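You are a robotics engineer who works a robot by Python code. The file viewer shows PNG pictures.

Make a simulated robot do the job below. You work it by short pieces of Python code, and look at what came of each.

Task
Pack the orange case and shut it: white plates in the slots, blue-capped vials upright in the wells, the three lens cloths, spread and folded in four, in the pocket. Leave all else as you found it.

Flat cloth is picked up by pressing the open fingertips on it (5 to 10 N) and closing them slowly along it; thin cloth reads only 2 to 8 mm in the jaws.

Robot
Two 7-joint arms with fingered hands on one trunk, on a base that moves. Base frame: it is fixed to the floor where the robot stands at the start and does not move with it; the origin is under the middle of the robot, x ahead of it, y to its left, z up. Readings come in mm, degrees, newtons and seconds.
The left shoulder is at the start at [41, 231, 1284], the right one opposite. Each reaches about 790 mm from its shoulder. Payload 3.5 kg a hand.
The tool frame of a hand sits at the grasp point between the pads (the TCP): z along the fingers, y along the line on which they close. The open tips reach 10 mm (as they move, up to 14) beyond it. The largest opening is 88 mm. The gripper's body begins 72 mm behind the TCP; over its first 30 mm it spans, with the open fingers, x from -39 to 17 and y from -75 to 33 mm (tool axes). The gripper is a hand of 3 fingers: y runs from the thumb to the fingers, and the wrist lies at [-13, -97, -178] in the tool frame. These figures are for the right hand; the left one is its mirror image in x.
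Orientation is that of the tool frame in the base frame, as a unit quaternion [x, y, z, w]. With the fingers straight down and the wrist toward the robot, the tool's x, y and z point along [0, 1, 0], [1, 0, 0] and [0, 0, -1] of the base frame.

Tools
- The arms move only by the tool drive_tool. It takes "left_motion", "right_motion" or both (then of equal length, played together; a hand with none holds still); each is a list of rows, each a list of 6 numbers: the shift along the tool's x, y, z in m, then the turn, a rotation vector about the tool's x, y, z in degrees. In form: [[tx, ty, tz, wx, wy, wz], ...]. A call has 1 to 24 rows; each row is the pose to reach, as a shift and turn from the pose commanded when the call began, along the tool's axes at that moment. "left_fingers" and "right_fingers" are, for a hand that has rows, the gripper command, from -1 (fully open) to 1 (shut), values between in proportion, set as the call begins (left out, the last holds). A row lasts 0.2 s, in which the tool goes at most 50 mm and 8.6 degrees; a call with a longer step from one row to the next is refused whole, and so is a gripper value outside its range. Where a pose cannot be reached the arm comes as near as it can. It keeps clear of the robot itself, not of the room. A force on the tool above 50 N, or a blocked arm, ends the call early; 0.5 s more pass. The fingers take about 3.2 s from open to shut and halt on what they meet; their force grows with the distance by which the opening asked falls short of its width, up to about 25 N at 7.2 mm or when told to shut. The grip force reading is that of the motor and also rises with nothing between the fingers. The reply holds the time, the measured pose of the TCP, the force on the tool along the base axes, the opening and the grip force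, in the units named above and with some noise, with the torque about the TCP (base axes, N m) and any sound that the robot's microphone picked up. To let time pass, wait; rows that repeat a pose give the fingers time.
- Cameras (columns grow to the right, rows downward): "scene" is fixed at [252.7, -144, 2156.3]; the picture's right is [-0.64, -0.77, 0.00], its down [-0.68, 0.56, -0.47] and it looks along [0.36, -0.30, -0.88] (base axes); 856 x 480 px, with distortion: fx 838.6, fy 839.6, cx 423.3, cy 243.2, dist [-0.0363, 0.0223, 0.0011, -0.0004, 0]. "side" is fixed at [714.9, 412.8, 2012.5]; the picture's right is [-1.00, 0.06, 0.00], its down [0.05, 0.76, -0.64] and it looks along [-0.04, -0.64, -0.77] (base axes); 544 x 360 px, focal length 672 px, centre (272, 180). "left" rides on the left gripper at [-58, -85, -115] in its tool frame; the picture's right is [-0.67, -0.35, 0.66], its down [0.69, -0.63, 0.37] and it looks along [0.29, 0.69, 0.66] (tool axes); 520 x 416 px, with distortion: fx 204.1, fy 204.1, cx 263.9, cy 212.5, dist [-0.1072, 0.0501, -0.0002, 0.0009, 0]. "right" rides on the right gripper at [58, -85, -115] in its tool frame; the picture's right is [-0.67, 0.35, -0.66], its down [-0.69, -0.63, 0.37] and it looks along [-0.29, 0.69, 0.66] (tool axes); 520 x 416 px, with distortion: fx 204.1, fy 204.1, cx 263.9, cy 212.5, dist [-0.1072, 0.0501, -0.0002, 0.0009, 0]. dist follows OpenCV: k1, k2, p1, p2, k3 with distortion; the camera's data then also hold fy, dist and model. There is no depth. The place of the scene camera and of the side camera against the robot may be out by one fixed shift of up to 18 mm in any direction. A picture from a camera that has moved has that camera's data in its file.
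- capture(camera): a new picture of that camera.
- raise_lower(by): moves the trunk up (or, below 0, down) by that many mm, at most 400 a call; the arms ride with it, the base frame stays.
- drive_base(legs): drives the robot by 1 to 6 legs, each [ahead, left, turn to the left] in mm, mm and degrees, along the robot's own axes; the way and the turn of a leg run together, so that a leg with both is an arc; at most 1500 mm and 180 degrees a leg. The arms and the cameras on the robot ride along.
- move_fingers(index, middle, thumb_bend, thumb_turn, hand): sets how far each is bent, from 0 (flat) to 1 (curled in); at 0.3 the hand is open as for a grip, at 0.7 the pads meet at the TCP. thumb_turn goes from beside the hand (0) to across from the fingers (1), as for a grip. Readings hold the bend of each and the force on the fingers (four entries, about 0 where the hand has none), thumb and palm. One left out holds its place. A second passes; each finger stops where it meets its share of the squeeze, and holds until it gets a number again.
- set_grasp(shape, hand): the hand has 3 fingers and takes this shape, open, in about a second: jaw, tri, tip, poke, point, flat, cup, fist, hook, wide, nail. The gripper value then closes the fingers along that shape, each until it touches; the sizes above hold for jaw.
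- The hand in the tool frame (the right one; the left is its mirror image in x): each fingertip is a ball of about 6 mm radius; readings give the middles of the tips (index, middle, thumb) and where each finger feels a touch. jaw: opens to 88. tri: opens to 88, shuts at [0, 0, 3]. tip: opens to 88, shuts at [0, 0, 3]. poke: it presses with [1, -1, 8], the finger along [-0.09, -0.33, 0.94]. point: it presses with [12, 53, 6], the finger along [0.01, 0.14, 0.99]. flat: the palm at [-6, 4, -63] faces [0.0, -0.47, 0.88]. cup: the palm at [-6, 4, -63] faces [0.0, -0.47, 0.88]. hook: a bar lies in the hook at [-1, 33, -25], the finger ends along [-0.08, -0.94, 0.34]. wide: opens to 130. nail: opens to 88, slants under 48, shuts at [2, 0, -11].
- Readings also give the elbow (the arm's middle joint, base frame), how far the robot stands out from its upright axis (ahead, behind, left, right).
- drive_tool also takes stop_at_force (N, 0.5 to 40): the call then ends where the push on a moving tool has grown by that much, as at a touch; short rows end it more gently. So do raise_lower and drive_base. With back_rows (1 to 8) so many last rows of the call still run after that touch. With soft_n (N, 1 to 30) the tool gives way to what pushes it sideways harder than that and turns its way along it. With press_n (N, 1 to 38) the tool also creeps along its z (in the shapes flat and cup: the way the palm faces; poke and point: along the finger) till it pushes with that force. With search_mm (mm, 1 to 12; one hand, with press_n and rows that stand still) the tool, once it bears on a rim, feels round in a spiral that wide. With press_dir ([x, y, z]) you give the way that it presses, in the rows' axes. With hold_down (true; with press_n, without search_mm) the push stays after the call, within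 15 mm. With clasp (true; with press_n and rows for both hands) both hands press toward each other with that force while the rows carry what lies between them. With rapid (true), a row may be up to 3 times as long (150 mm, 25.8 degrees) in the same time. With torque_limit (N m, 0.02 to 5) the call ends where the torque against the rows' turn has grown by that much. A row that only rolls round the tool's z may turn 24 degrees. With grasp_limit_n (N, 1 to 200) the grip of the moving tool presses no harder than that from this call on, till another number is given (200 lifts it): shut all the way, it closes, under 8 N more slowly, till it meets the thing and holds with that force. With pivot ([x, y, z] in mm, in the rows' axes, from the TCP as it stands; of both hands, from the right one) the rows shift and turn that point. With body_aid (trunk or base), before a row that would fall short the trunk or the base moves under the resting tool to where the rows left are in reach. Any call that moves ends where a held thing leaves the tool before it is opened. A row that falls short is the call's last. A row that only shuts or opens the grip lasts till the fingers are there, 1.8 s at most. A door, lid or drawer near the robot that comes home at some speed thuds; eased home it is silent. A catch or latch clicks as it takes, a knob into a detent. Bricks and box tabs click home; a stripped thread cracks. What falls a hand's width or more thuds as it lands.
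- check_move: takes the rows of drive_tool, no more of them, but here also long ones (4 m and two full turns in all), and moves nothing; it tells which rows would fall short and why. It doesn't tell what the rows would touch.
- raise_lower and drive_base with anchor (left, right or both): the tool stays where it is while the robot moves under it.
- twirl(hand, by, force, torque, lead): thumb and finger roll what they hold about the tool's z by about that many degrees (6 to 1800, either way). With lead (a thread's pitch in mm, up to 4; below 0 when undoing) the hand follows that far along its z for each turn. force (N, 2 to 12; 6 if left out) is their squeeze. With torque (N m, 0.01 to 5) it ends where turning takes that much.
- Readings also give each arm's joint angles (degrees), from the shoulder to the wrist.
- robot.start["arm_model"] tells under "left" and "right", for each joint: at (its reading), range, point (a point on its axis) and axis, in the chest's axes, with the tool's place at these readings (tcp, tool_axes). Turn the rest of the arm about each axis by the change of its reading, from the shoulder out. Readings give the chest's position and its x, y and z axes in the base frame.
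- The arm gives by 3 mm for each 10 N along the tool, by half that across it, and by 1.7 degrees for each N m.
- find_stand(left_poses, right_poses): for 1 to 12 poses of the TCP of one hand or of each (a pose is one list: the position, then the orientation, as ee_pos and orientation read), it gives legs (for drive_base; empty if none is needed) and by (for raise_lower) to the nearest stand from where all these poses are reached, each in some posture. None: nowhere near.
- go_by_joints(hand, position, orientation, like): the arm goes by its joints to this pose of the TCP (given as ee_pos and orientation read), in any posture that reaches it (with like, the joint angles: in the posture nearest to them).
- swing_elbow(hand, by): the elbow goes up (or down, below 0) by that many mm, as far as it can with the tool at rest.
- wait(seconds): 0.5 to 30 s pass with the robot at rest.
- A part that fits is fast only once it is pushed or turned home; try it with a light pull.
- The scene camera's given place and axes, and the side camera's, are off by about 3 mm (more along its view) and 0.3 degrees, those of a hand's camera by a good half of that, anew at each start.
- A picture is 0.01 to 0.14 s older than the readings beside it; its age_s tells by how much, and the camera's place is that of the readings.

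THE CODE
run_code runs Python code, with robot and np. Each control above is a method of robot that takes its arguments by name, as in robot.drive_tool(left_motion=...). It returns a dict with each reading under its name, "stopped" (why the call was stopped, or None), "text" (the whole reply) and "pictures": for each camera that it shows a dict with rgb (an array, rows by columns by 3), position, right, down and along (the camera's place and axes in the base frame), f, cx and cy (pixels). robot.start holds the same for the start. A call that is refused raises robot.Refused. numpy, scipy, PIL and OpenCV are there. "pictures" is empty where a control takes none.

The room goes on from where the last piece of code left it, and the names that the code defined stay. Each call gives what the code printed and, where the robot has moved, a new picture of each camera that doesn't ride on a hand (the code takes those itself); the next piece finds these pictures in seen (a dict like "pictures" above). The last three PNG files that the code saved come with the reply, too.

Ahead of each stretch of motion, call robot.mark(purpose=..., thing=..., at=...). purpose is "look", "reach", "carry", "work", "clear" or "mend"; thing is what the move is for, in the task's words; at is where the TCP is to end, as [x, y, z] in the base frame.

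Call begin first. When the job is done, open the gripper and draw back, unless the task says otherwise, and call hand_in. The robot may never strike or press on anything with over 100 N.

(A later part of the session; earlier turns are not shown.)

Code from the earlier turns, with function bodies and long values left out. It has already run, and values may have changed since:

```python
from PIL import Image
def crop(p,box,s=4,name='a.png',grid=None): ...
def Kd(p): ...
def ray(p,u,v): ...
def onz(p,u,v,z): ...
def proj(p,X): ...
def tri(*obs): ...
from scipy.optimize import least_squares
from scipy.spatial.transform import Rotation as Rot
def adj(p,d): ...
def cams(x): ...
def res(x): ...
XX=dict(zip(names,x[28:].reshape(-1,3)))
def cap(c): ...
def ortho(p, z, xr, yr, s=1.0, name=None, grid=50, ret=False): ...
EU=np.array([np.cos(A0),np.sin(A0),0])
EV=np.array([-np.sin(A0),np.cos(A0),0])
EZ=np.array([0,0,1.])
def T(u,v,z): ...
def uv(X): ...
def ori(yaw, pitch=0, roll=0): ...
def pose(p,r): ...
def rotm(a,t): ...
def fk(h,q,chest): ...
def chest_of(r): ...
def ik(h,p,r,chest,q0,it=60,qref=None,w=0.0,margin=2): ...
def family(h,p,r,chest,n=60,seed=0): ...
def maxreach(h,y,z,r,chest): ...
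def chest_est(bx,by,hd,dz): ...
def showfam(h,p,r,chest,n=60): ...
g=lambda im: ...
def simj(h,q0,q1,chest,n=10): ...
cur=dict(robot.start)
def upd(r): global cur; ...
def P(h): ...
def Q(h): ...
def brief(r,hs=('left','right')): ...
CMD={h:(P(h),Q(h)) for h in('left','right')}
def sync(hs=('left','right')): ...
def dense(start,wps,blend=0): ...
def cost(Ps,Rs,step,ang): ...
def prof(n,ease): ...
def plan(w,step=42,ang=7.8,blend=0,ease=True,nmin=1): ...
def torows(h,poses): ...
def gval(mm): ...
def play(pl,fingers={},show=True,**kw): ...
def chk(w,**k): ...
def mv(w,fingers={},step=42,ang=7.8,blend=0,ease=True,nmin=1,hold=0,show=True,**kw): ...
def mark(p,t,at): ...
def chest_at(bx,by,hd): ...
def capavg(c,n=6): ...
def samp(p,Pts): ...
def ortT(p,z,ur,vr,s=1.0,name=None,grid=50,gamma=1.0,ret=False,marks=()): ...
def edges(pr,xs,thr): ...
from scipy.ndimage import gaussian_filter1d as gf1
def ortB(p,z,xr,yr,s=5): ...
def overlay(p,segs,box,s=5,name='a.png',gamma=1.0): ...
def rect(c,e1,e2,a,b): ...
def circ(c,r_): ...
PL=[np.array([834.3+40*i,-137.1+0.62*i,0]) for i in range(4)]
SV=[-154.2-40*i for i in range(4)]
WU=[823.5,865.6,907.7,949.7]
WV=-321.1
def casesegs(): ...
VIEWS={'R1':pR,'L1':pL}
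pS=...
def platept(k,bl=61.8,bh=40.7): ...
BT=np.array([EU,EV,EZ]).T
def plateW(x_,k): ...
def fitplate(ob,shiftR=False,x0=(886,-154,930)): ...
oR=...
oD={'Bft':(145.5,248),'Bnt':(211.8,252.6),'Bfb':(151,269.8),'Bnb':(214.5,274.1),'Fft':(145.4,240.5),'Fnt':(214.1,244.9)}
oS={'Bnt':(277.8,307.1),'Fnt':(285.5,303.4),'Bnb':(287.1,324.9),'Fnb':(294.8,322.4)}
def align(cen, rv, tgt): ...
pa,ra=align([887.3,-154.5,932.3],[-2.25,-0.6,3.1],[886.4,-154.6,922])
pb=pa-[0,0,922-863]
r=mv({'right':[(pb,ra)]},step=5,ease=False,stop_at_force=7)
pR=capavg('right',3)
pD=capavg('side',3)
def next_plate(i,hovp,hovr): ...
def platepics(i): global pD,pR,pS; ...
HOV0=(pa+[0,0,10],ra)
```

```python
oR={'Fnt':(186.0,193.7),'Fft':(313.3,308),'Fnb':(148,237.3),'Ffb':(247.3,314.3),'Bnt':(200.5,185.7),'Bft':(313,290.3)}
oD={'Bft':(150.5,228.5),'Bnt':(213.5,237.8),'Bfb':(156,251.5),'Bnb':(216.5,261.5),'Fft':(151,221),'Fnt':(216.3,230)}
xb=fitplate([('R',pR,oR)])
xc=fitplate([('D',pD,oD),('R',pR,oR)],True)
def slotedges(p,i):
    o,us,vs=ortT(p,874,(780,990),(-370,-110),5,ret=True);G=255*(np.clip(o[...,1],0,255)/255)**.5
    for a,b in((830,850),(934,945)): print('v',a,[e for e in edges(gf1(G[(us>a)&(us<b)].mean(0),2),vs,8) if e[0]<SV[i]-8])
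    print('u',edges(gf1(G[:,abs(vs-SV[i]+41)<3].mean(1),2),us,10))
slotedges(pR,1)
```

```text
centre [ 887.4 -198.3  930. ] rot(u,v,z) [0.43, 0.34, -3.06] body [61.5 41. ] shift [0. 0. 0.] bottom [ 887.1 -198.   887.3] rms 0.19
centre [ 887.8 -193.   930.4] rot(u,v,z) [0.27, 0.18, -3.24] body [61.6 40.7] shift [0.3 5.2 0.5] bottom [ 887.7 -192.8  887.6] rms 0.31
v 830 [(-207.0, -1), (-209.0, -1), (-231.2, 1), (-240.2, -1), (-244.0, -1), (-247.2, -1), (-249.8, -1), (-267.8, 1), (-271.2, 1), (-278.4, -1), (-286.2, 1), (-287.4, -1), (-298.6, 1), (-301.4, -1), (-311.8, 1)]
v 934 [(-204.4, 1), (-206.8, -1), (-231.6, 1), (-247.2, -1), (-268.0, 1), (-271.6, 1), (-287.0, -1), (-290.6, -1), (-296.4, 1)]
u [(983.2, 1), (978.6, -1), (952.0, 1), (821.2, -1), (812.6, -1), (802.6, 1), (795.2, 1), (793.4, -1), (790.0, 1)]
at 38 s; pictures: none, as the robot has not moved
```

```python
def insert(cen,rv,tgt):
    pa,ra=align(cen,rv,[tgt[0],tgt[1],922]);pb=pa-[0,0,922-865]
    mark('carry','white plate',pb)
    mv({'right':[(pa,ra)]},step=8,nmin=3,show=False)
    r=mv({'right':[(pb,ra)]},step=5,ease=False,stop_at_force=7)
    zc=922-(pa[2]-P('right')[2]);print('plate centre z',zc)
    return zc<872
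if insert([887.4,-194.8,930],[0.4,0.3,-3.1],[886.6,-195.6]):
    next_plate(2,T(886.2,-234.6,963),ori(80,1.5,0));platepics(2)
```

```text
t=42.4 stopped=stopped in row 12 (right hand): the force on the tool changed by as much as was asked; the commanded pose now lies on the row's line, as far along as the tool got
 right [839.1, -346.3, 903.2] uv=[ 886.5 -195.3  903.2] yaw,roll,pitch=[79.8  0.5  2. ] F=[0.7, 0.4, 1.7] gap=9.6 gf=14.9 ff=[9.3, 4.7, 0.0, 0.1, 13.8, 0.0]
    q=[69.4, 60.3, -32.0, 58.9, 140.8, -108.9, -34.4] elbow_uv=[ 620. -353. 1031.]
  * right_touch: [[3.6, 6.7, 2.5], [-10.1, 7.0, 2.2], [-0.1, -7.3, 2.8]]
  * right joints allow a turn about the tool's z of: [160.0, -30.0]
  * stopped in row 12 (right hand): the force on the tool changed by as much as was asked; the commanded pose now lies on the row's line, as far along as the tool got
plate centre z 869.9041748468658
t=47.9 stopped=None
 right [914.1, -135.6, 903.7] uv=[923.8  25.2 903.7] yaw,roll,pitch=[ 0.9 -0.2  0.1] F=[-1.7, 2.3, 0.9] gap=22.0 gf=0.1 ff=[0.0, 2.3, 0.0, 0.0, 0.0, 0.0]
    q=[87.0, 43.1, -58.8, 78.3, 77.7, -87.6, 78.5] elbow_uv=[ 666. -243. 1053.]
  * right_touch: [None, [-8.6, 36.4, -5.5], None]
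  * right joints allow a turn about the tool's z of: [80.0, -80.0]
t=49.3 stopped=None
 right [914.5, -135.6, 902.7] uv=[924.2  25.3 902.7] yaw,roll,pitch=[ 1.  -0.2 -0. ] F=[-1.1, 0.9, -0.5] gap=9.6 gf=14.5 ff=[8.8, 4.5, 0.1, 0.1, 13.1, 0.0]
    q=[86.9, 43.1, -58.8, 78.3, 77.8, -87.6, 78.5] elbow_uv=[ 666. -243. 1053.]
  * left_mean force: [2.03, 1.46, -1.07]
  * right_mean force: [-0.77, 1.39, -0.13]
  * right_touch: [[5.0, 5.4, 3.0], [-9.4, 6.7, 3.1], [-0.8, -8.6, 2.5]]
  * right joints allow a turn about the tool's z of: [80.0, -80.0]
t=53.1 stopped=None
 right [831.6, -385.1, 962.2] uv=[ 885.8 -234.8  962.2] yaw,roll,pitch=[79.9  0.1  1.5] F=[-0.3, 0.8, -0.4] gap=9.6 gf=14.7 ff=[8.8, 4.3, 0.0, 0.1, 13.2, 0.1]
    q=[74.7, 64.1, -30.4, 54.2, 147.8, -120.6, -29.7] elbow_uv=[ 619. -360. 1063.]
  * right_touch: [[4.1, 5.7, 3.4], [-10.0, 6.0, 2.7], [0.2, -8.3, 1.5]]
  * right joints allow a turn about the tool's z of: [170.0, -20.0]
[[5.0, 8.8, 3.1], [-10.1, 10.8, 2.8], [0.2, -12.0, 1.6]]
at 53 s; pictures: scene, side, a.png, b.png, c.png
```

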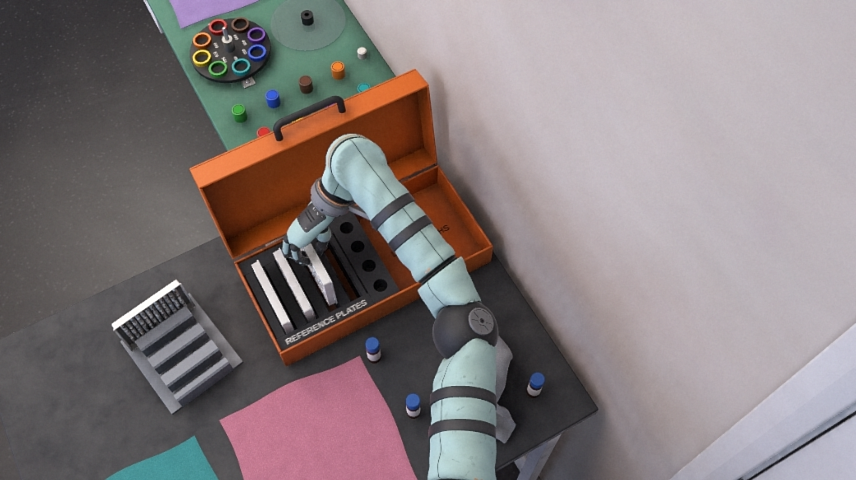

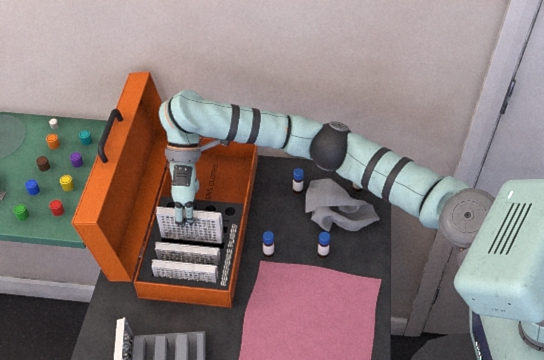

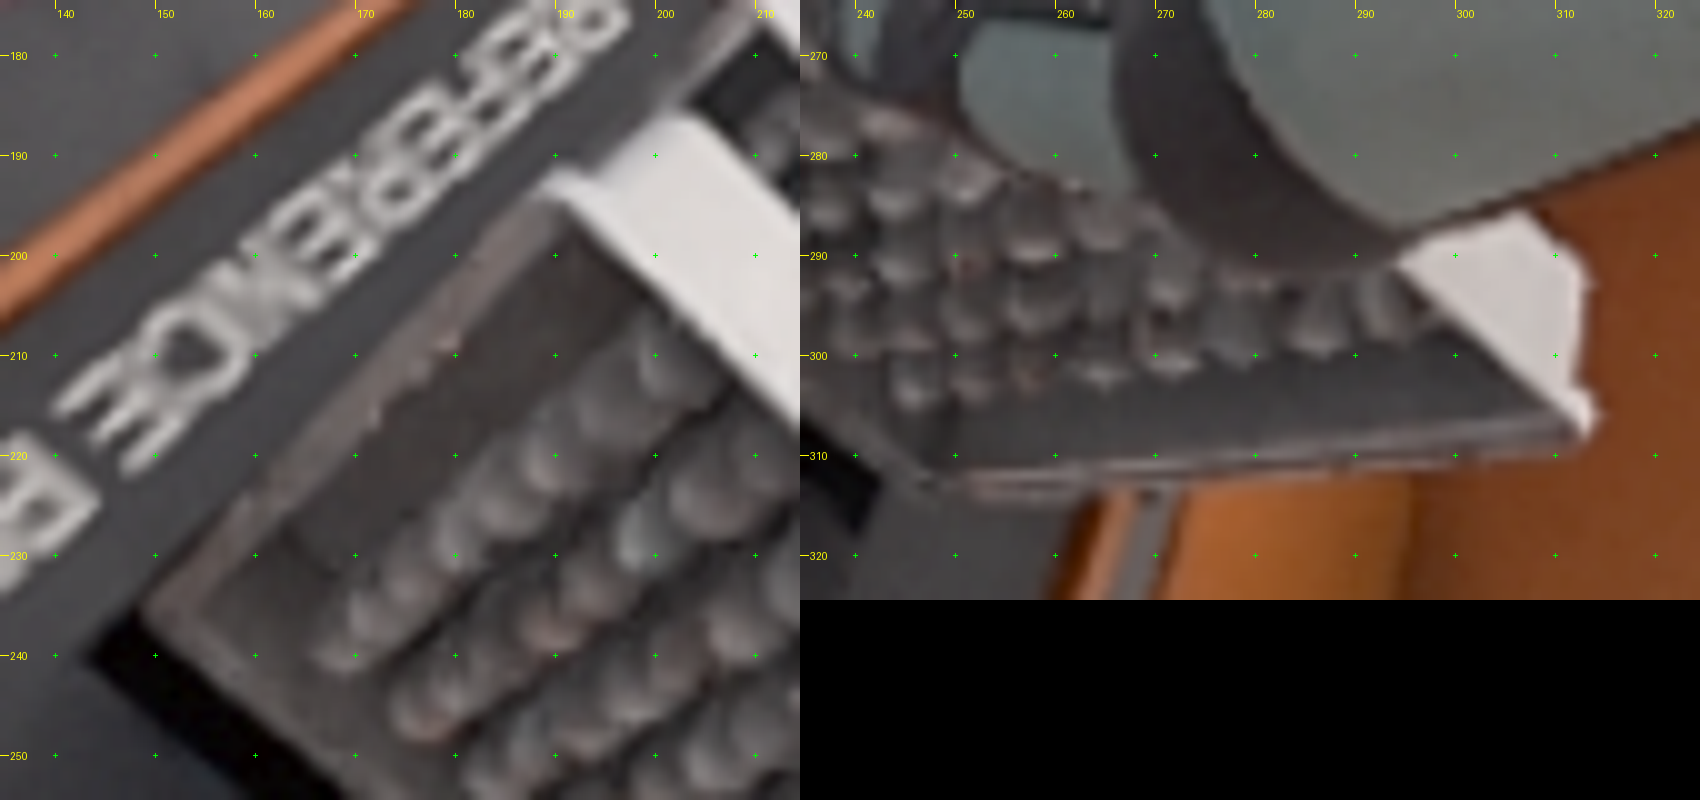

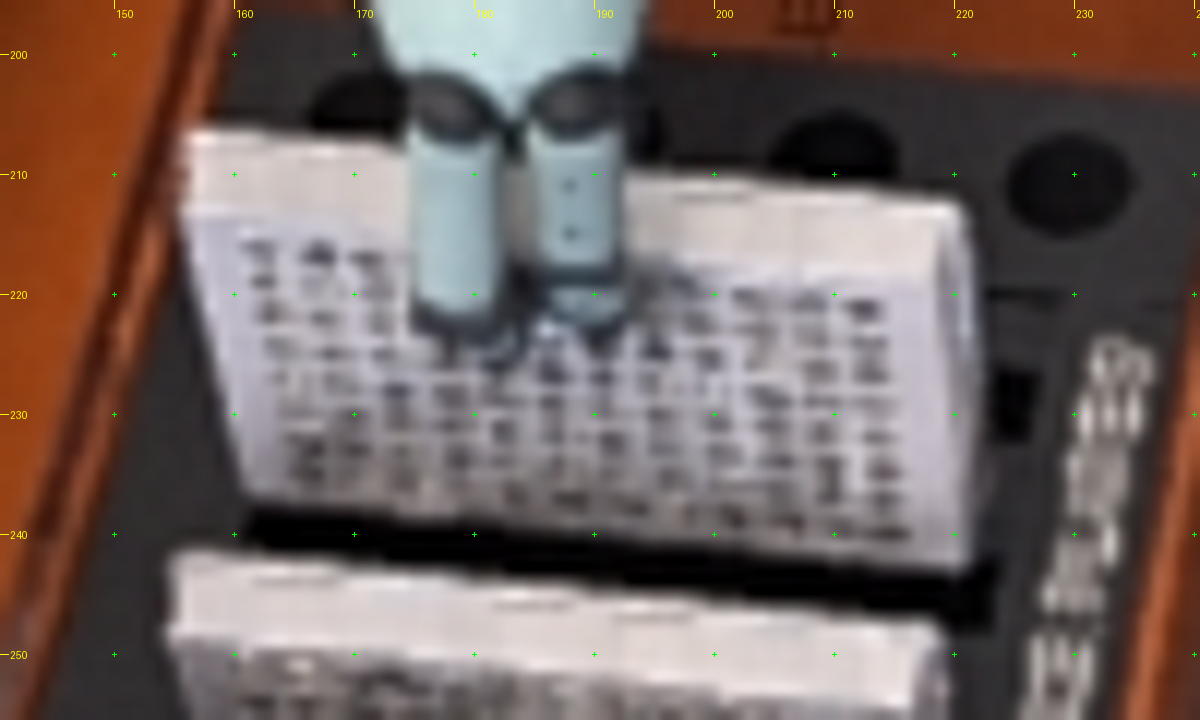

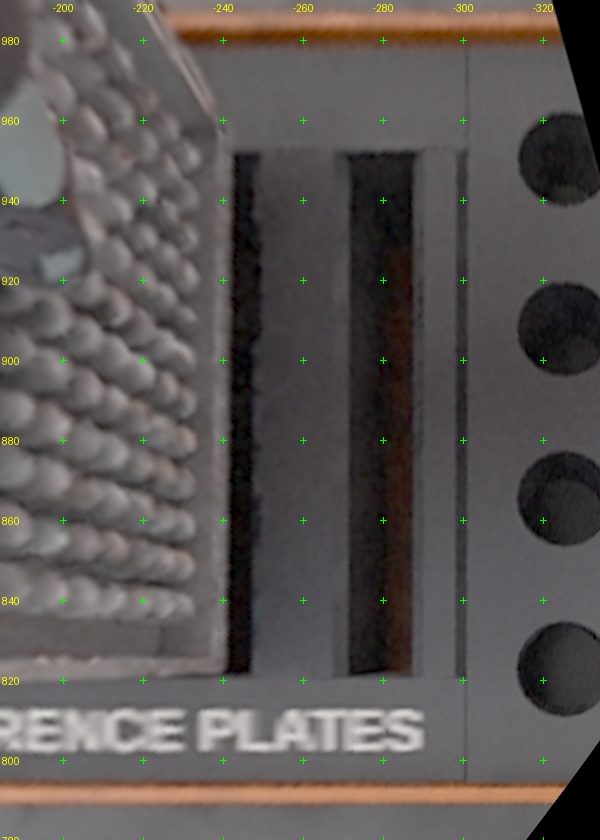

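```python
VIEWS['R4']=pR
oR={'Fnt':(187.7,193.0),'Fft':(313.1,309.2),'Fnb':(148,236),'Ffb':(247.3,314.4),'Bnt':(202,185.3),'Bft':(313,291.3)}
xb=fitplate([('R',pR,oR)]);slotedges(pR,2)
if abs(xb[1]+239.2)<3 and abs(xb[0]-886.6)<3:
    if insert(xb[:3]+[0,3.5,0],xb[3:6],[886.6,-235.6]):
        next_plate(3,T(885.9,-274.8,963),ori(80.5,1.5,0));platepics(3)
```

```text
centre [ 886.7 -238.9  929.8] rot(u,v,z) [-0.06, 0.41, -0.19] body [61.4 40.8] shift [0. 0. 0.] bottom [ 886.4 -238.9  887. ] rms 0.19
v 830 [(-247.0, -1), (-271.2, 1), (-287.2, -1), (-289.8, -1), (-298.0, 1), (-300.8, -1), (-349.6, 1), (-355.8, 1)]
v 934 [(-242.4, 1), (-244.0, -1), (-247.4, -1), (-271.6, 1), (-287.2, -1), (-290.2, -1), (-298.2, 1), (-301.0, -1), (-336.2, 1)]
u [(986.6, -1), (983.2, 1), (978.4, -1), (952.0, 1), (821.4, -1), (812.6, -1), (810.8, 1), (808.6, -1), (806.6, 1), (804.4, -1), (802.4, 1), (795.4, 1), (793.2, -1), (789.6, 1)]
t=57.3 stopped=stopped in row 12 (right hand): the force on the tool changed by as much as was asked; the commanded pose now lies on the row's line, as far along as the tool got
 right [831.2, -385.5, 902.0] uv=[ 885.5 -235.3  902. ] yaw,roll,pitch=[80.2 -0.3  1.3] F=[-1.0, 1.2, 3.6] gap=9.6 gf=15.2 ff=[9.5, 4.8, 0.1, 0.0, 14.0, 0.1]
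    q=[67.4, 61.6, -28.1, 55.4, 141.5, -114.1, -37.1] elbow_uv=[ 613. -362. 1030.]
  * right_touch: [[4.3, 6.5, 2.8], [-9.8, 5.8, 3.2], [-1.5, -7.7, 2.4]]
  * right joints allow a turn about the tool's z of: [170.0, -30.0]
  * stopped in row 12 (right hand): the force on the tool changed by as much as was asked; the commanded pose now lies on the row's line, as far along as the tool got
plate centre z 869.5814489345138
t=64.0 stopped=None
 right [955.5, -136.0, 903.2] uv=[964.6  32.  903.2] yaw,roll,pitch=[ 0.8  0.2 -0.1] F=[0.3, 0.4, 0.0] gap=22.0 gf=0.1 ff=[0.0, 0.0, 0.0, 0.0, 0.1, 0.0]
    q=[88.4, 36.1, -55.1, 62.4, 75.5, -83.3, 67.5] elbow_uv=[ 670. -206. 1050.]
  * right joints allow a turn about the tool's z of: [50.0, -60.0]
t=65.6 stopped=None
 right [955.4, -136.0, 903.1] uv=[964.5  32.  903.1] yaw,roll,pitch=[ 0.8  0.2 -0.1] F=[0.2, 0.5, -0.1] gap=8.8 gf=15.3 ff=[10.1, 4.3, 0.0, 0.1, 14.5, 0.0]
    q=[88.4, 36.1, -55.1, 62.5, 75.5, -83.3, 67.5] elbow_uv=[ 670. -206. 1050.]
  * left_mean force: [3.09, -1.17, -1.46]
  * right_mean force: [0.25, 0.55, 0.03]
  * right_touch: [[5.2, 5.3, 3.3], [-9.7, 5.6, 2.6], [0.3, -9.6, 1.5]]
  * right joints allow a turn about the tool's z of: [50.0, -60.0]
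t=70.0 stopped=None
 right [825.1, -424.7, 961.5] uv=[ 886.3 -275.   961.5] yaw,roll,pitch=[80.4  0.1  1.5] F=[-0.3, 1.4, -1.5] gap=7.2 gf=14.7 ff=[11.2, 4.1, 0.1, 0.0, 15.5, 0.0]
    q=[74.9, 64.0, -26.7, 46.5, 149.2, -128.7, -31.7] elbow_uv=[ 619. -360. 1066.]
  * right_touch: [[6.9, 3.0, 3.7], [-9.1, 4.5, 3.2], [1.1, -9.5, 3.4]]
  * right joints allow a turn about the tool's z of: [170.0, -20.0]
[[6.4, 7.5, 3.1], [-9.0, 8.6, 2.9], [0.4, -12.8, 2.4]]
at 70 s; pictures: scene, side, a.png, b.png, c.png
```

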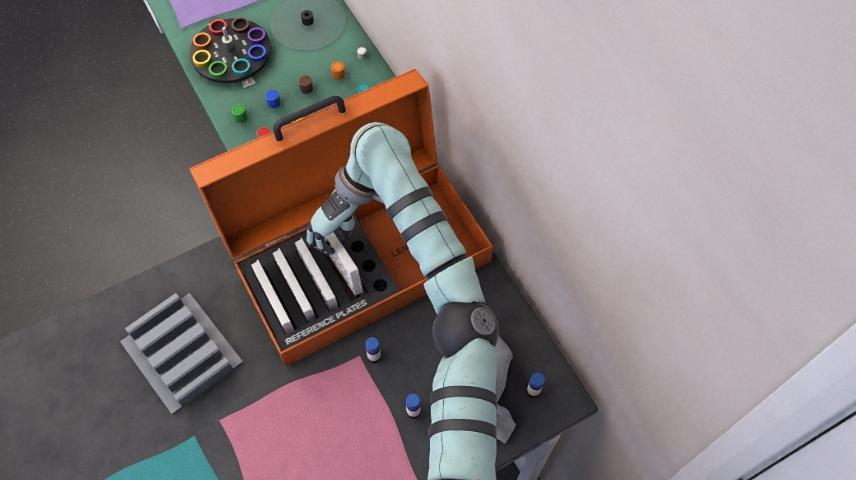

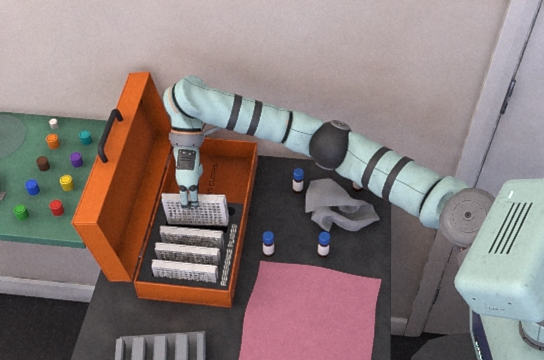

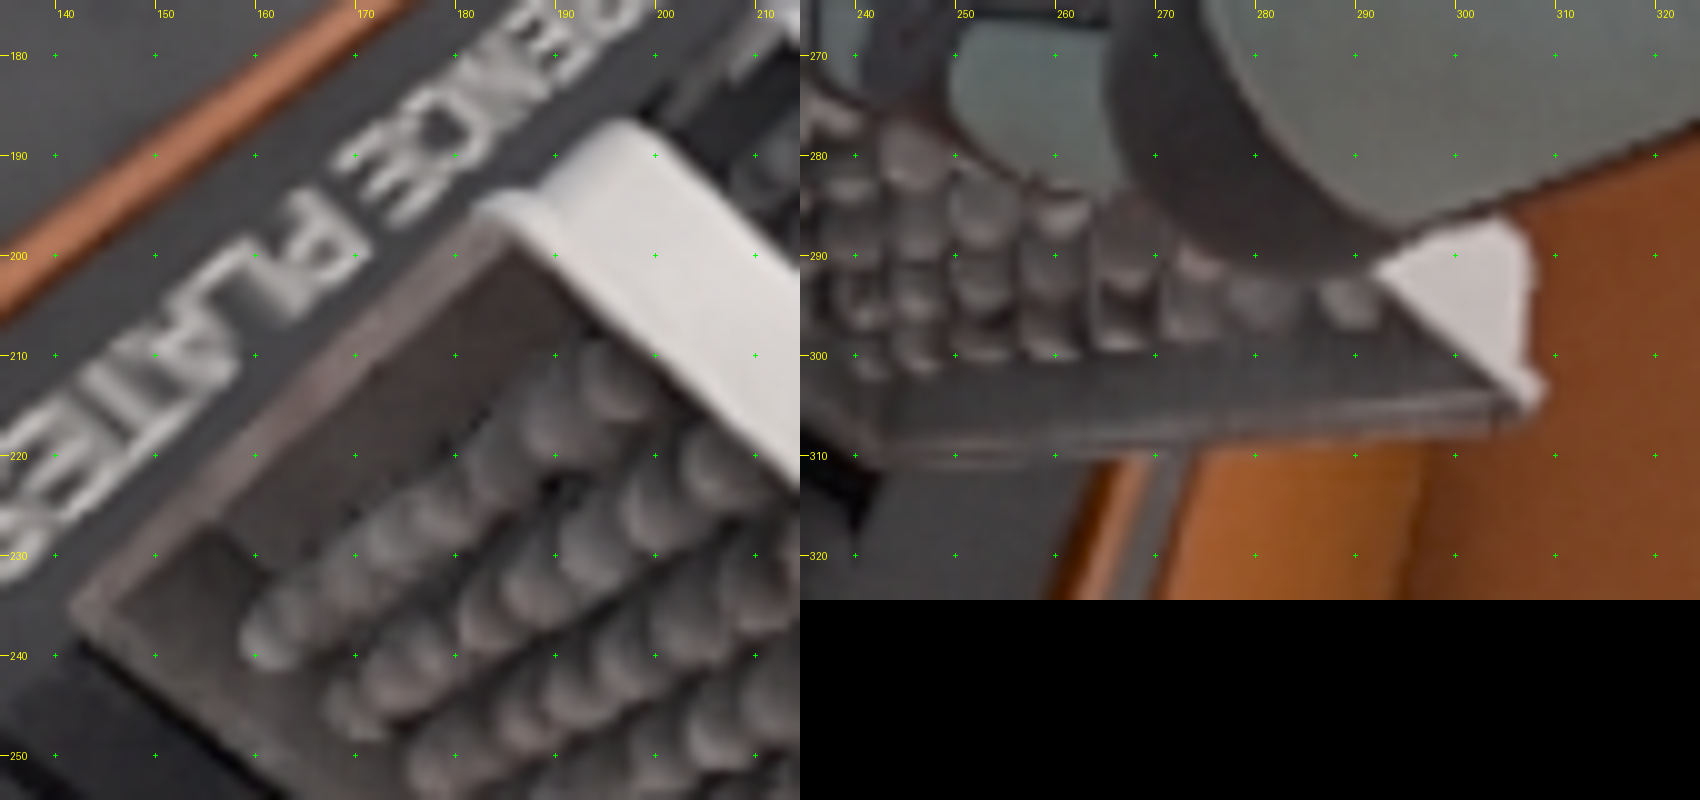

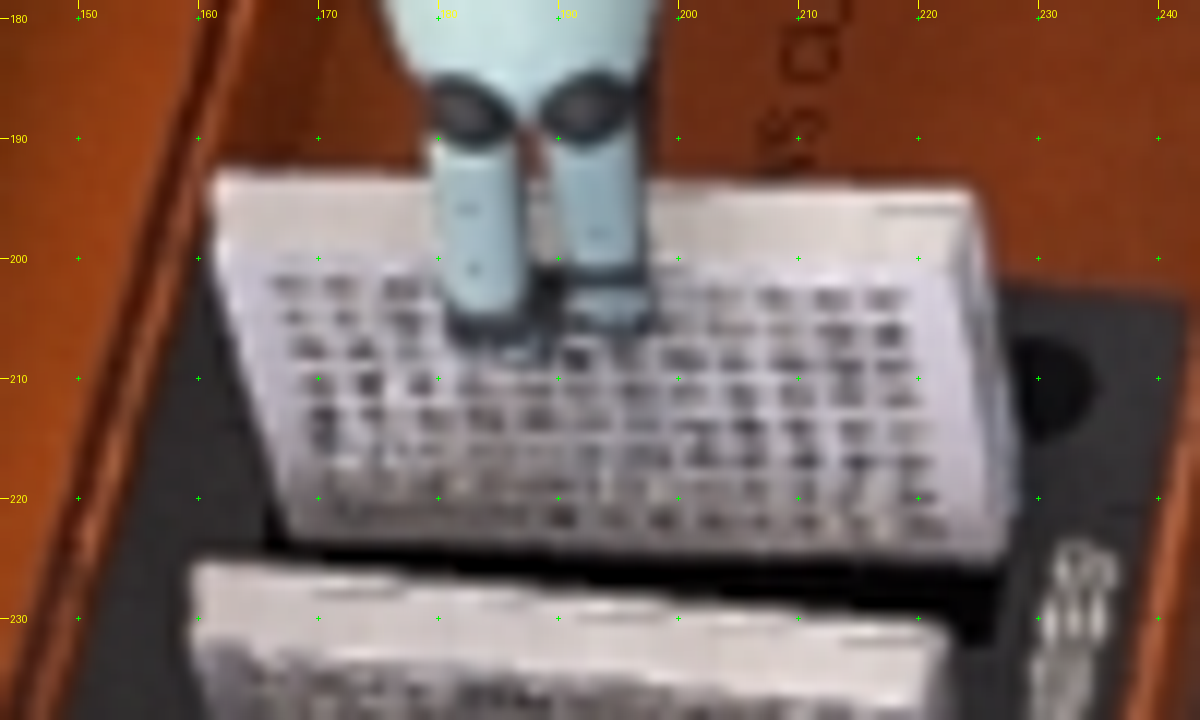

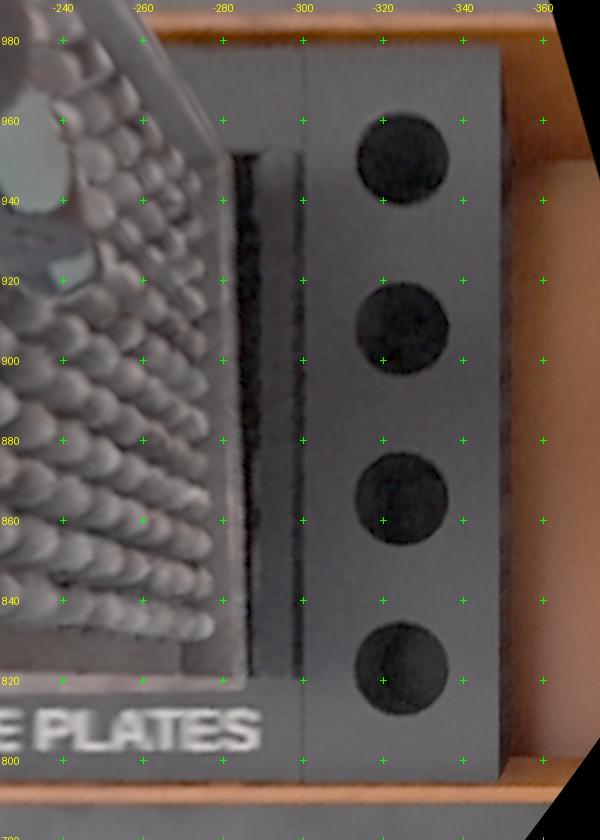

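```python
VIEWS['R5']=pR
oR={'Fnt':(181.8,195.3),'Fft':(307.7,306.7),'Fnb':(141,236),'Ffb':(242,311.5),'Bnt':(196.5,185.7),'Bft':(307.7,288.5)}
oD={'Bft':(160.7,200),'Bnt':(223,201),'Bfb':(167.5,223.7),'Bnb':(226.7,225.3),'Fft':(161,192.5),'Fnt':(224.7,193.8)}
xb=fitplate([('R',pR,oR)]);xc=fitplate([('D',pD,oD),('R',pR,oR)],True)
if abs(xb[1]+279)<4 and abs(xb[0]-886.6)<6 and abs(xb[0]-xc[0])<1.2:
    ok=insert(xb[:3]+[0,3.5,0],(xb[3:6]+xc[3:6])/2,[886.3,-275.2])
```

```text
centre [ 884.  -279.9  926.2] rot(u,v,z) [-0.26, 2.24, 2.64] body [61.5 41.3] shift [0. 0. 0.] bottom [ 882.3 -280.2  883.5] rms 0.23
centre [ 883.5 -273.7  929.2] rot(u,v,z) [-0.27, 2.43, 2.83] body [61.6 41. ] shift [-0.4  6.3  2.8] bottom [ 881.7 -274.   886.5] rms 0.32
t=74.1 stopped=stopped in row 12 (right hand): the force on the tool changed by as much as was asked; the commanded pose now lies on the row's line, as far along as the tool got
 right [825.6, -423.5, 904.1] uv=[ 886.6 -273.7  904.1] yaw,roll,pitch=[77.3 -2.1  2.2] F=[-1.9, 2.1, 2.3] gap=6.8 gf=14.9 ff=[11.6, 4.3, 0.0, 0.0, 15.4, 0.1]
    q=[64.0, 63.1, -21.7, 53.4, 140.1, -115.7, -39.0] elbow_uv=[ 603. -374. 1027.]
  * right_touch: [[5.0, 4.3, 2.9], [-9.4, 5.4, 2.7], [0.5, -10.8, 2.7]]
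  * right joints allow a turn about the tool's z of: [170.0, -30.0]
  * stopped in row 12 (right hand): the force on the tool changed by as much as was asked; the commanded pose now lies on the row's line, as far along as the tool got
plate centre z 868.7508765834914
at 74 s; pictures: scene, side
```

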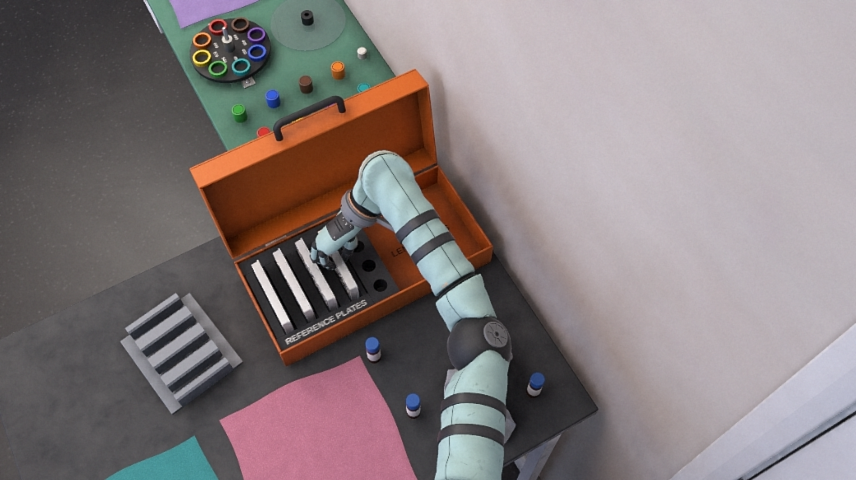

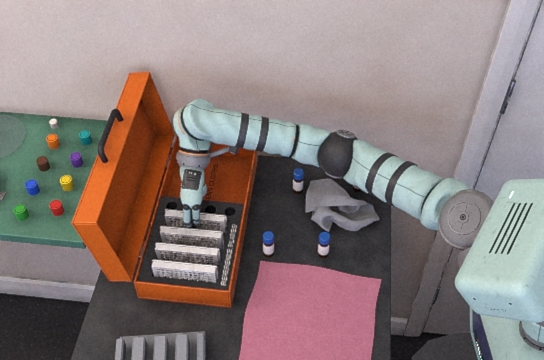

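```python
def track(h,q,start,wps,chest=None,show=True,every=None):
    chest=chest or chest_of(cur);q=np.array(q,float);out=[];s0=start;vmin=1e9
    for wp in wps:
        Ps,Rs=dense(s0,[wp]);worst=0
        for i in list(range(0,len(Ps),20))+[len(Ps)-1]:
            q,e,pts=ik(h,Ps[i],Rs[i],chest,q,it=15,margin=1);worst=max(worst,e);vmin=min(vmin,uv(pts[3])[1])
        if show: print(uv(wp[0]).round(),'q',q.round(),'err',round(worst,1),'el',uv(pts[3]).round(),'wr',uv(pts[5]).round())
        s0=wp
    if show: print('min elbow v',vmin)
    return q
_=track('right',[88.4,36.1,-55.1,62.5,75.5,-83.3,67.5],(np.array([955.4,-136,903.]),ori(0.8)),[([955.4,-136,1000],ori(.8)),(T(886,-275,1005),ori(80)),(T(886,-275,961),ori(80))])
VP=[XX['v1'],XX['v2'],XX['v3'],XX['v4']]
for yw in(-10,-35):
    wps=[(P('right')+[0,0,50],Q('right'))]
    for i in range(4):
        wps+=[(VP[i]+[0,0,60],ori(yw)),(VP[i],ori(yw)),(T(WU[i],WV,970),ori(yw)),(T(WU[i],WV,890),ori(yw))]
    print(yw);track('right',cur['right_joint angles'],CMD['right'],wps)
    print(robot.check_move(right_motion=torows('right',[(np.array(a,float),b) for a,b in wps]))['text'])
```

```text
[ 964.   32. 1000.] q [ 97.  37. -52.  58.  84. -93.  66.] err 0.1 el [ 674. -192. 1100.] wr [ 872.    2. 1178.]
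[ 886. -275. 1005.] q [  82.   64.  -30.   43.  152. -135.  -27.] err 0.1 el [ 626. -348. 1094.] wr [ 899. -372. 1183.]
[ 886. -275.  961.] q [  75.   64.  -27.   46.  147. -129.  -32.] err 0.1 el [ 621. -356. 1066.] wr [ 899. -372. 1139.]
min elbow v -355.6
-10
[ 887. -274.  954.] q [  70.   65.  -24.   51.  145. -122.  -34.] err 0.2 el [ 611. -369. 1054.] wr [ 888. -378. 1128.]
[ 734. -260.  946.] q [ -6. 102.  24. 129.  92. -76.  81.] err 0.2 el [ 437. -478. 1138.] wr [ 637. -272. 1123.]
[ 734. -260.  886.] q [ -7. 114.   6. 130.  73. -54.  90.] err 0.2 el [ 453. -457. 1185.] wr [ 637. -272. 1063.]
[ 824. -321.  970.] q [-10. 123.  12. 103. 107. -46.  52.] err 0.2 el [ 467. -429. 1225.] wr [ 727. -334. 1148.]
[ 824. -321.  890.] q [-28. 130.  14. 103.  90. -27.  62.] err 0.1 el [ 499. -407. 1227.] wr [ 727. -334. 1068.]
[ 619. -272.  945.] q [ 41. 146. -45. 143. 104. -28.  55.] err 50.5 el [ 349. -391. 1303.] wr [ 567. -306. 1136.]
[ 619. -272.  885.] q [ 12. 146. -36. 143.  31. -15. 120.] err 53.0 el [ 426. -367. 1311.] wr [ 566. -308. 1068.]
[ 866. -321.  970.] q [-23. 137.  14.  91. 125. -33.  35.] err 51.2 el [ 506. -378. 1255.] wr [ 769. -334. 1148.]
[ 866. -321.  890.] q [-37. 143.  13.  91. 117. -16.  39.] err 0.1 el [ 540. -356. 1240.] wr [ 769. -334. 1068.]
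[ 688. -437.  945.] q [ 48. 140. -69. 119. 131. -21.   3.] err 0.1 el [ 348. -422. 1272.] wr [ 592. -450. 1123.]
[ 688. -437.  885.] q [ 35. 135. -67. 119. 119.  -7.   6.] err 0.2 el [ 387. -428. 1263.] wr [ 592. -450. 1063.]
[ 908. -321.  970.] q [-37. 142.  23.  77. 139. -35.  24.] err 0.2 el [ 540. -354. 1241.] wr [ 811. -334. 1148.]
[ 908. -321.  890.] q [-49. 146.  24.  77. 135. -21.  23.] err 0.0 el [ 564. -345. 1215.] wr [ 811. -334. 1068.]
[ 554. -460.  945.] q [ 49. 146. -87. 121. 153. -20. -30.] err 91.1 el [ 321. -411. 1280.] wr [ 520. -495. 1090.]
[ 554. -460.  885.] q [ 56. 146. -99. 127. 163. -10. -53.] err 90.2 el [ 305. -419. 1266.] wr [ 485. -477. 1050.]
[ 950. -321.  970.] q [-53. 146.  39.  59. 144. -43.  19.] err 36.7 el [ 572. -339. 1207.] wr [ 853. -334. 1148.]
[ 950. -321.  890.] q [-65. 146.  46.  61. 133. -32.  22.] err 3.7 el [ 582. -346. 1173.] wr [ 850. -334. 1068.]
min elbow v -478.3
right hand would fall short: row 6, 7 (row 6: joint 4 at its end (1 is at the shoulder); short by 30.0 mm and 0.0 degrees; another posture of the arm reaches the last pose; with body_aid the robot looks for a place from which the rows are in reach)
right fingertips at the last pose, as now bent (base frame): [[889.0, -478.0, 885.0], [888.0, -491.0, 886.0], [867.0, -479.0, 886.0]]
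-35
[ 887. -274.  954.] q [  70.   65.  -24.   51.  145. -122.  -34.] err 0.2 el [ 611. -369. 1054.] wr [ 888. -378. 1128.]
[ 734. -260.  946.] q [  40.  100.  -20.  134.   97. -103.  121.] err 0.2 el [ 477. -466. 1133.] wr [ 640. -230. 1123.]
[ 734. -260.  886.] q [  34.   94.  -24.  134.   84. -100.  123.] err 0.0 el [ 483. -468. 1096.] wr [ 640. -230. 1063.]
[ 824. -321.  970.] q [  46.   92.  -20.  109.   94. -100.   97.] err 0.0 el [ 502. -459. 1103.] wr [ 730. -292. 1148.]
[ 824. -321.  890.] q [ 37.  87. -22. 110.  81. -91.  98.] err 0.0 el [ 499. -462. 1067.] wr [ 730. -292. 1068.]
[ 619. -272.  945.] q [ 26. 146. -23. 143. 102. -51. 104.] err 59.5 el [ 389. -370. 1317.] wr [ 582. -252. 1141.]
[ 619. -272.  885.] q [  1. 146. -14. 143.  74. -43. 128.] err 62.8 el [ 458. -353. 1308.] wr [ 584. -251. 1071.]
[ 866. -321.  970.] q [-23. 146.  11.  93. 113. -42.  79.] err 61.3 el [ 520. -339. 1276.] wr [ 772. -292. 1148.]
[ 866. -321.  890.] q [-38. 146.  17.  93.  94. -35.  94.] err 0.1 el [ 550. -340. 1242.] wr [ 772. -292. 1068.]
[ 688. -437.  945.] q [ 29. 146. -54. 125.  86. -21.  76.] err 0.2 el [ 377. -385. 1308.] wr [ 595. -408. 1123.]
[ 688. -437.  885.] q [ 34. 135. -61. 126.  61. -28.  99.] err 0.2 el [ 391. -426. 1264.] wr [ 595. -408. 1063.]
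[ 908. -321.  970.] q [  62.   77.  -29.   88.   87. -104.   87.] err 0.1 el [ 568. -416. 1067.] wr [ 815. -292. 1148.]
[ 908. -321.  890.] q [ 53.  74. -30.  89.  77. -93.  86.] err 0.0 el [ 559. -419. 1033.] wr [ 815. -292. 1068.]
[ 554. -460.  945.] q [ 90. 146. -97. 137.  92. -59.  63.] err 110.4 el [ 270. -450. 1196.] wr [ 536. -399. 1101.]
[ 554. -460.  885.] q [ 45. 146. -95. 138.   1. -18. 136.] err 109.1 el [ 325. -409. 1283.] wr [ 471. -433. 1037.]
[ 950. -321.  970.] q [ 81.  77. -56.  75.  89. -89.  80.] err 36.5 el [ 591. -393. 1110.] wr [ 857. -292. 1148.]
[ 950. -321.  890.] q [ 73.  75. -58.  76.  81. -78.  82.] err 0.0 el [ 589. -396. 1079.] wr [ 857. -292. 1068.]
min elbow v -471.7
right hand would fall short: row 6, 7, 17 (row 6: joint 4 at its end (1 is at the shoulder); short by 41.0 mm and 0.0 degrees; another posture of the arm reaches the last pose; with body_aid the robot looks for a place from which the rows are in reach)
right fingertips at the last pose, as now bent (base frame): [[890.0, -482.0, 885.0], [883.0, -493.0, 886.0], [870.0, -474.0, 886.0]]
at 74 s; pictures: scene, side
```

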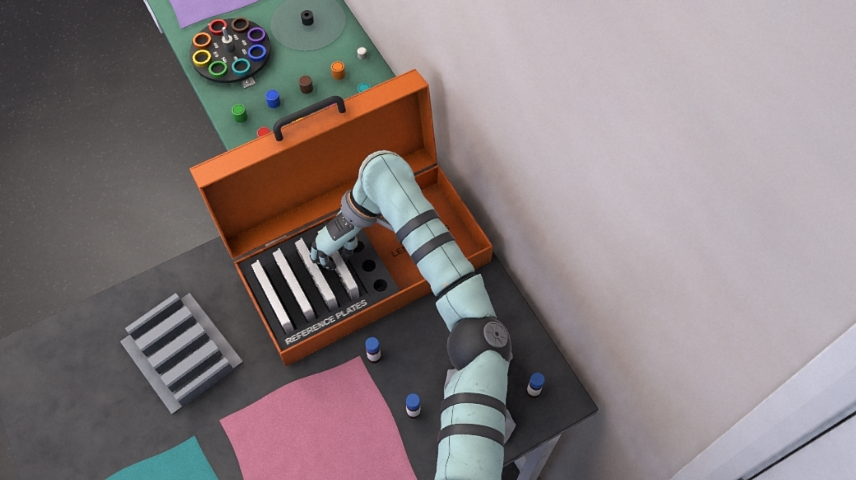

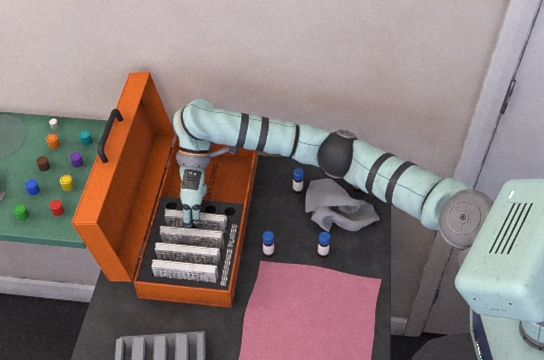

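```python
b=np.array(cur['robot x, y, heading']);print(b)
for dx,dy,dh,yp,yw in[(-35,60,0,0,-20),(-35,60,0,20,-10),(-45,70,5,15,-10)]:
    ce=chest_at(b[0]+dx,b[1]+dy,b[2]+dh)
    q=ik('right',P('right')+[0,0,60],Q('right'),chest_of(cur),cur['right_joint angles'])[0]
    P_,R_,_,_=fk('right',q,ce)
    wps=[]
    for i,k in enumerate([1,0,3,2]):
        y_=yp if k in(0,1) else -10
        wps+=[(VP[k]+[0,0,60],ori(y_)),(VP[k],ori(y_)),(T(WU[i],WV,970),ori(yw)),(T(WU[i],WV,890),ori(yw))]
    print(dx,dy,dh,yp,yw);track('right',q,(P_,Rot.from_matrix(R_)),wps,ce)
```

```text
[232.3 -13.7   0.1]
-35 60 0 0 -20
[ 619. -272.  945.] q [-31.  77.  55. 134. 102. -83.  52.] err 0.1 el [ 287. -445. 1056.] wr [ 526. -301. 1123.]
[ 619. -272.  885.] q [-29.  73.  42. 135.  89. -76.  49.] err 0.0 el [ 278. -442. 1029.] wr [ 526. -301. 1063.]
[ 824. -321.  970.] q [-26. 131.  19.  86. 118. -42.  46.] err 0.2 el [ 454. -349. 1234.] wr [ 726. -317. 1148.]
[ 824. -321.  890.] q [-40. 136.  18.  87. 109. -24.  51.] err 0.0 el [ 484. -331. 1222.] wr [ 726. -317. 1068.]
[ 734. -260.  946.] q [ 18. 124. -20. 115. 106. -35.  40.] err 0.1 el [ 393. -384. 1233.] wr [ 640. -289. 1123.]
[ 734. -260.  886.] q [  8. 111. -12. 115.  88. -39.  51.] err 0.1 el [ 404. -411. 1174.] wr [ 640. -289. 1063.]
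[ 866. -321.  970.] q [ 56.  82. -24.  80.  92. -87.  55.] err 0.2 el [ 498. -383. 1074.] wr [ 768. -317. 1148.]
[ 866. -321.  890.] q [ 47.  79. -24.  81.  84. -76.  54.] err 0.0 el [ 490. -385. 1041.] wr [ 768. -317. 1068.]
[ 554. -460.  945.] q [ 61. 146. -92. 110. 163. -33. -37.] err 25.4 el [ 254. -370. 1259.] wr [ 476. -485. 1118.]
[ 554. -460.  885.] q [  65.  144. -103.  116.  162.  -19.  -49.] err 25.4 el [ 254. -381. 1244.] wr [ 457. -472. 1062.]
[ 908. -321.  970.] q [-55. 146.  36.  52. 146. -45.  24.] err 0.1 el [ 529. -289. 1200.] wr [ 810. -317. 1148.]
[ 908. -321.  890.] q [-65. 146.  40.  57. 136. -32.  27.] err 6.8 el [ 537. -295. 1171.] wr [ 804. -316. 1068.]
[ 688. -437.  945.] q [-32.  83.  52.  98. 107. -72.  26.] err 6.8 el [ 307. -446. 1081.] wr [ 592. -450. 1123.]
[ 688. -437.  885.] q [-30.  81.  41.  99. 100. -63.  23.] err 0.0 el [ 304. -446. 1063.] wr [ 592. -450. 1063.]
[ 950. -321.  970.] q [-65. 146.  53.  46. 134. -46.  27.] err 31.8 el [ 538. -290. 1175.] wr [ 822. -314. 1143.]
[ 950. -321.  890.] q [-65. 146.  41.  57. 131. -27.  30.] err 52.3 el [ 537. -294. 1171.] wr [ 805. -313. 1069.]
min elbow v -446.0
-35 60 0 20 -10
[ 619. -272.  945.] q [-28.  76.  54. 127. 115. -81.  23.] err 0.1 el [ 290. -444. 1046.] wr [ 542. -331. 1123.]
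[ 619. -272.  885.] q [-26.  71.  42. 128. 105. -75.  19.] err 0.0 el [ 280. -440. 1016.] wr [ 542. -331. 1063.]
[ 824. -321.  970.] q [-26. 130.  17.  84. 130. -38.  24.] err 0.1 el [ 453. -351. 1232.] wr [ 727. -334. 1148.]
[ 824. -321.  890.] q [-42. 134.  20.  84. 127. -22.  22.] err 0.0 el [ 480. -340. 1215.] wr [ 727. -334. 1068.]
[ 734. -260.  946.] q [-12. 103.  24. 106. 119. -56.  11.] err 0.0 el [ 390. -425. 1141.] wr [ 656. -319. 1123.]
[ 734. -260.  886.] q [-13. 113.   6. 107. 121. -32.  -1.] err 0.2 el [ 408. -406. 1179.] wr [ 656. -319. 1063.]
[ 866. -321.  970.] q [-40. 140.  21.  69. 152. -37.   8.] err 0.1 el [ 494. -313. 1230.] wr [ 769. -334. 1148.]
[ 866. -321.  890.] q [-53. 142.  25.  69. 152. -24.   3.] err 0.0 el [ 514. -311. 1199.] wr [ 769. -334. 1068.]
[ 554. -460.  945.] q [ 61. 146. -92. 110. 163. -33. -37.] err 25.4 el [ 254. -370. 1259.] wr [ 476. -485. 1118.]
[ 554. -460.  885.] q [  65.  144. -103.  116.  162.  -19.  -49.] err 25.4 el [ 254. -381. 1244.] wr [ 457. -472. 1062.]
[ 908. -321.  970.] q [-56. 146.  33.  49. 163. -45.   2.] err 3.8 el [ 529. -290. 1197.] wr [ 809. -336. 1147.]
[ 908. -321.  890.] q [-65. 146.  37.  55. 156. -31.   0.] err 9.5 el [ 536. -296. 1170.] wr [ 802. -332. 1068.]
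[ 688. -437.  945.] q [ 37. 132. -61. 101. 153. -27. -17.] err 9.5 el [ 346. -381. 1255.] wr [ 592. -450. 1123.]
[ 688. -437.  885.] q [ 34. 126. -64. 102. 148. -17. -20.] err 0.0 el [ 364. -395. 1230.] wr [ 592. -450. 1063.]
[ 950. -321.  970.] q [ 77.  65. -28.  43.  88. -83.  23.] err 0.2 el [ 576. -303. 1076.] wr [ 853. -334. 1148.]
[ 950. -321.  890.] q [ 68.  62. -29.  45.  85. -72.  20.] err 0.1 el [ 568. -308. 1037.] wr [ 853. -334. 1068.]
min elbow v -444.9
-45 70 5 15 -10
[ 619. -272.  945.] q [-35.  69.  61. 128. 114. -84.  27.] err 0.1 el [ 282. -424. 1036.] wr [ 537. -324. 1123.]
[ 619. -272.  885.] q [-31.  63.  50. 128. 103. -78.  22.] err 0.0 el [ 272. -416. 1002.] wr [ 537. -324. 1063.]
[ 824. -321.  970.] q [-12. 119.   8.  84. 122. -46.  28.] err 0.1 el [ 446. -360. 1205.] wr [ 727. -334. 1148.]
[ 824. -321.  890.] q [-36. 125.  14.  84. 123. -25.  22.] err 0.1 el [ 474. -341. 1203.] wr [ 727. -334. 1068.]
[ 734. -260.  946.] q [-19.  90.  38. 107. 112. -70.  22.] err 0.2 el [ 386. -416. 1090.] wr [ 651. -312. 1123.]
[ 734. -260.  886.] q [-16.  88.  26. 108. 103. -60.  19.] err 0.2 el [ 384. -417. 1074.] wr [ 651. -312. 1063.]
[ 866. -321.  970.] q [ 44.  90. -19.  76. 102. -77.  36.] err 0.1 el [ 489. -372. 1094.] wr [ 769. -334. 1148.]
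[ 866. -321.  890.] q [ 36.  86. -19.  77.  95. -65.  35.] err 0.0 el [ 484. -375. 1062.] wr [ 769. -334. 1068.]
[ 554. -460.  945.] q [ 65. 146. -98. 103. 163. -40. -35.] err 44.7 el [ 273. -360. 1249.] wr [ 494. -490. 1118.]
[ 554. -460.  885.] q [  69.  146. -109.  110.  163.  -23.  -49.] err 44.7 el [ 265. -366. 1237.] wr [ 466. -473. 1062.]
[ 908. -321.  970.] q [-55. 140.  31.  49. 163. -46.   0.] err 10.5 el [ 533. -280. 1195.] wr [ 811. -334. 1148.]
[ 908. -321.  890.] q [-65. 141.  32.  53. 163. -32.  -5.] err 6.3 el [ 542. -280. 1170.] wr [ 807. -330. 1068.]
[ 688. -437.  945.] q [ 44. 135. -74.  98. 163. -28. -28.] err 6.3 el [ 354. -360. 1256.] wr [ 592. -450. 1123.]
[ 688. -437.  885.] q [ 46. 129. -81.  99. 161. -19. -34.] err 0.0 el [ 371. -374. 1230.] wr [ 592. -450. 1063.]
[ 950. -321.  970.] q [ 73.  72. -28.  41.  92. -81.  20.] err 0.2 el [ 576. -291. 1082.] wr [ 853. -334. 1148.]
[ 950. -321.  890.] q [ 64.  69. -28.  43.  90. -70.  17.] err 0.1 el [ 569. -297. 1044.] wr [ 853. -334. 1068.]
min elbow v -425.5
at 74 s; pictures: none, as the robot has not moved
```

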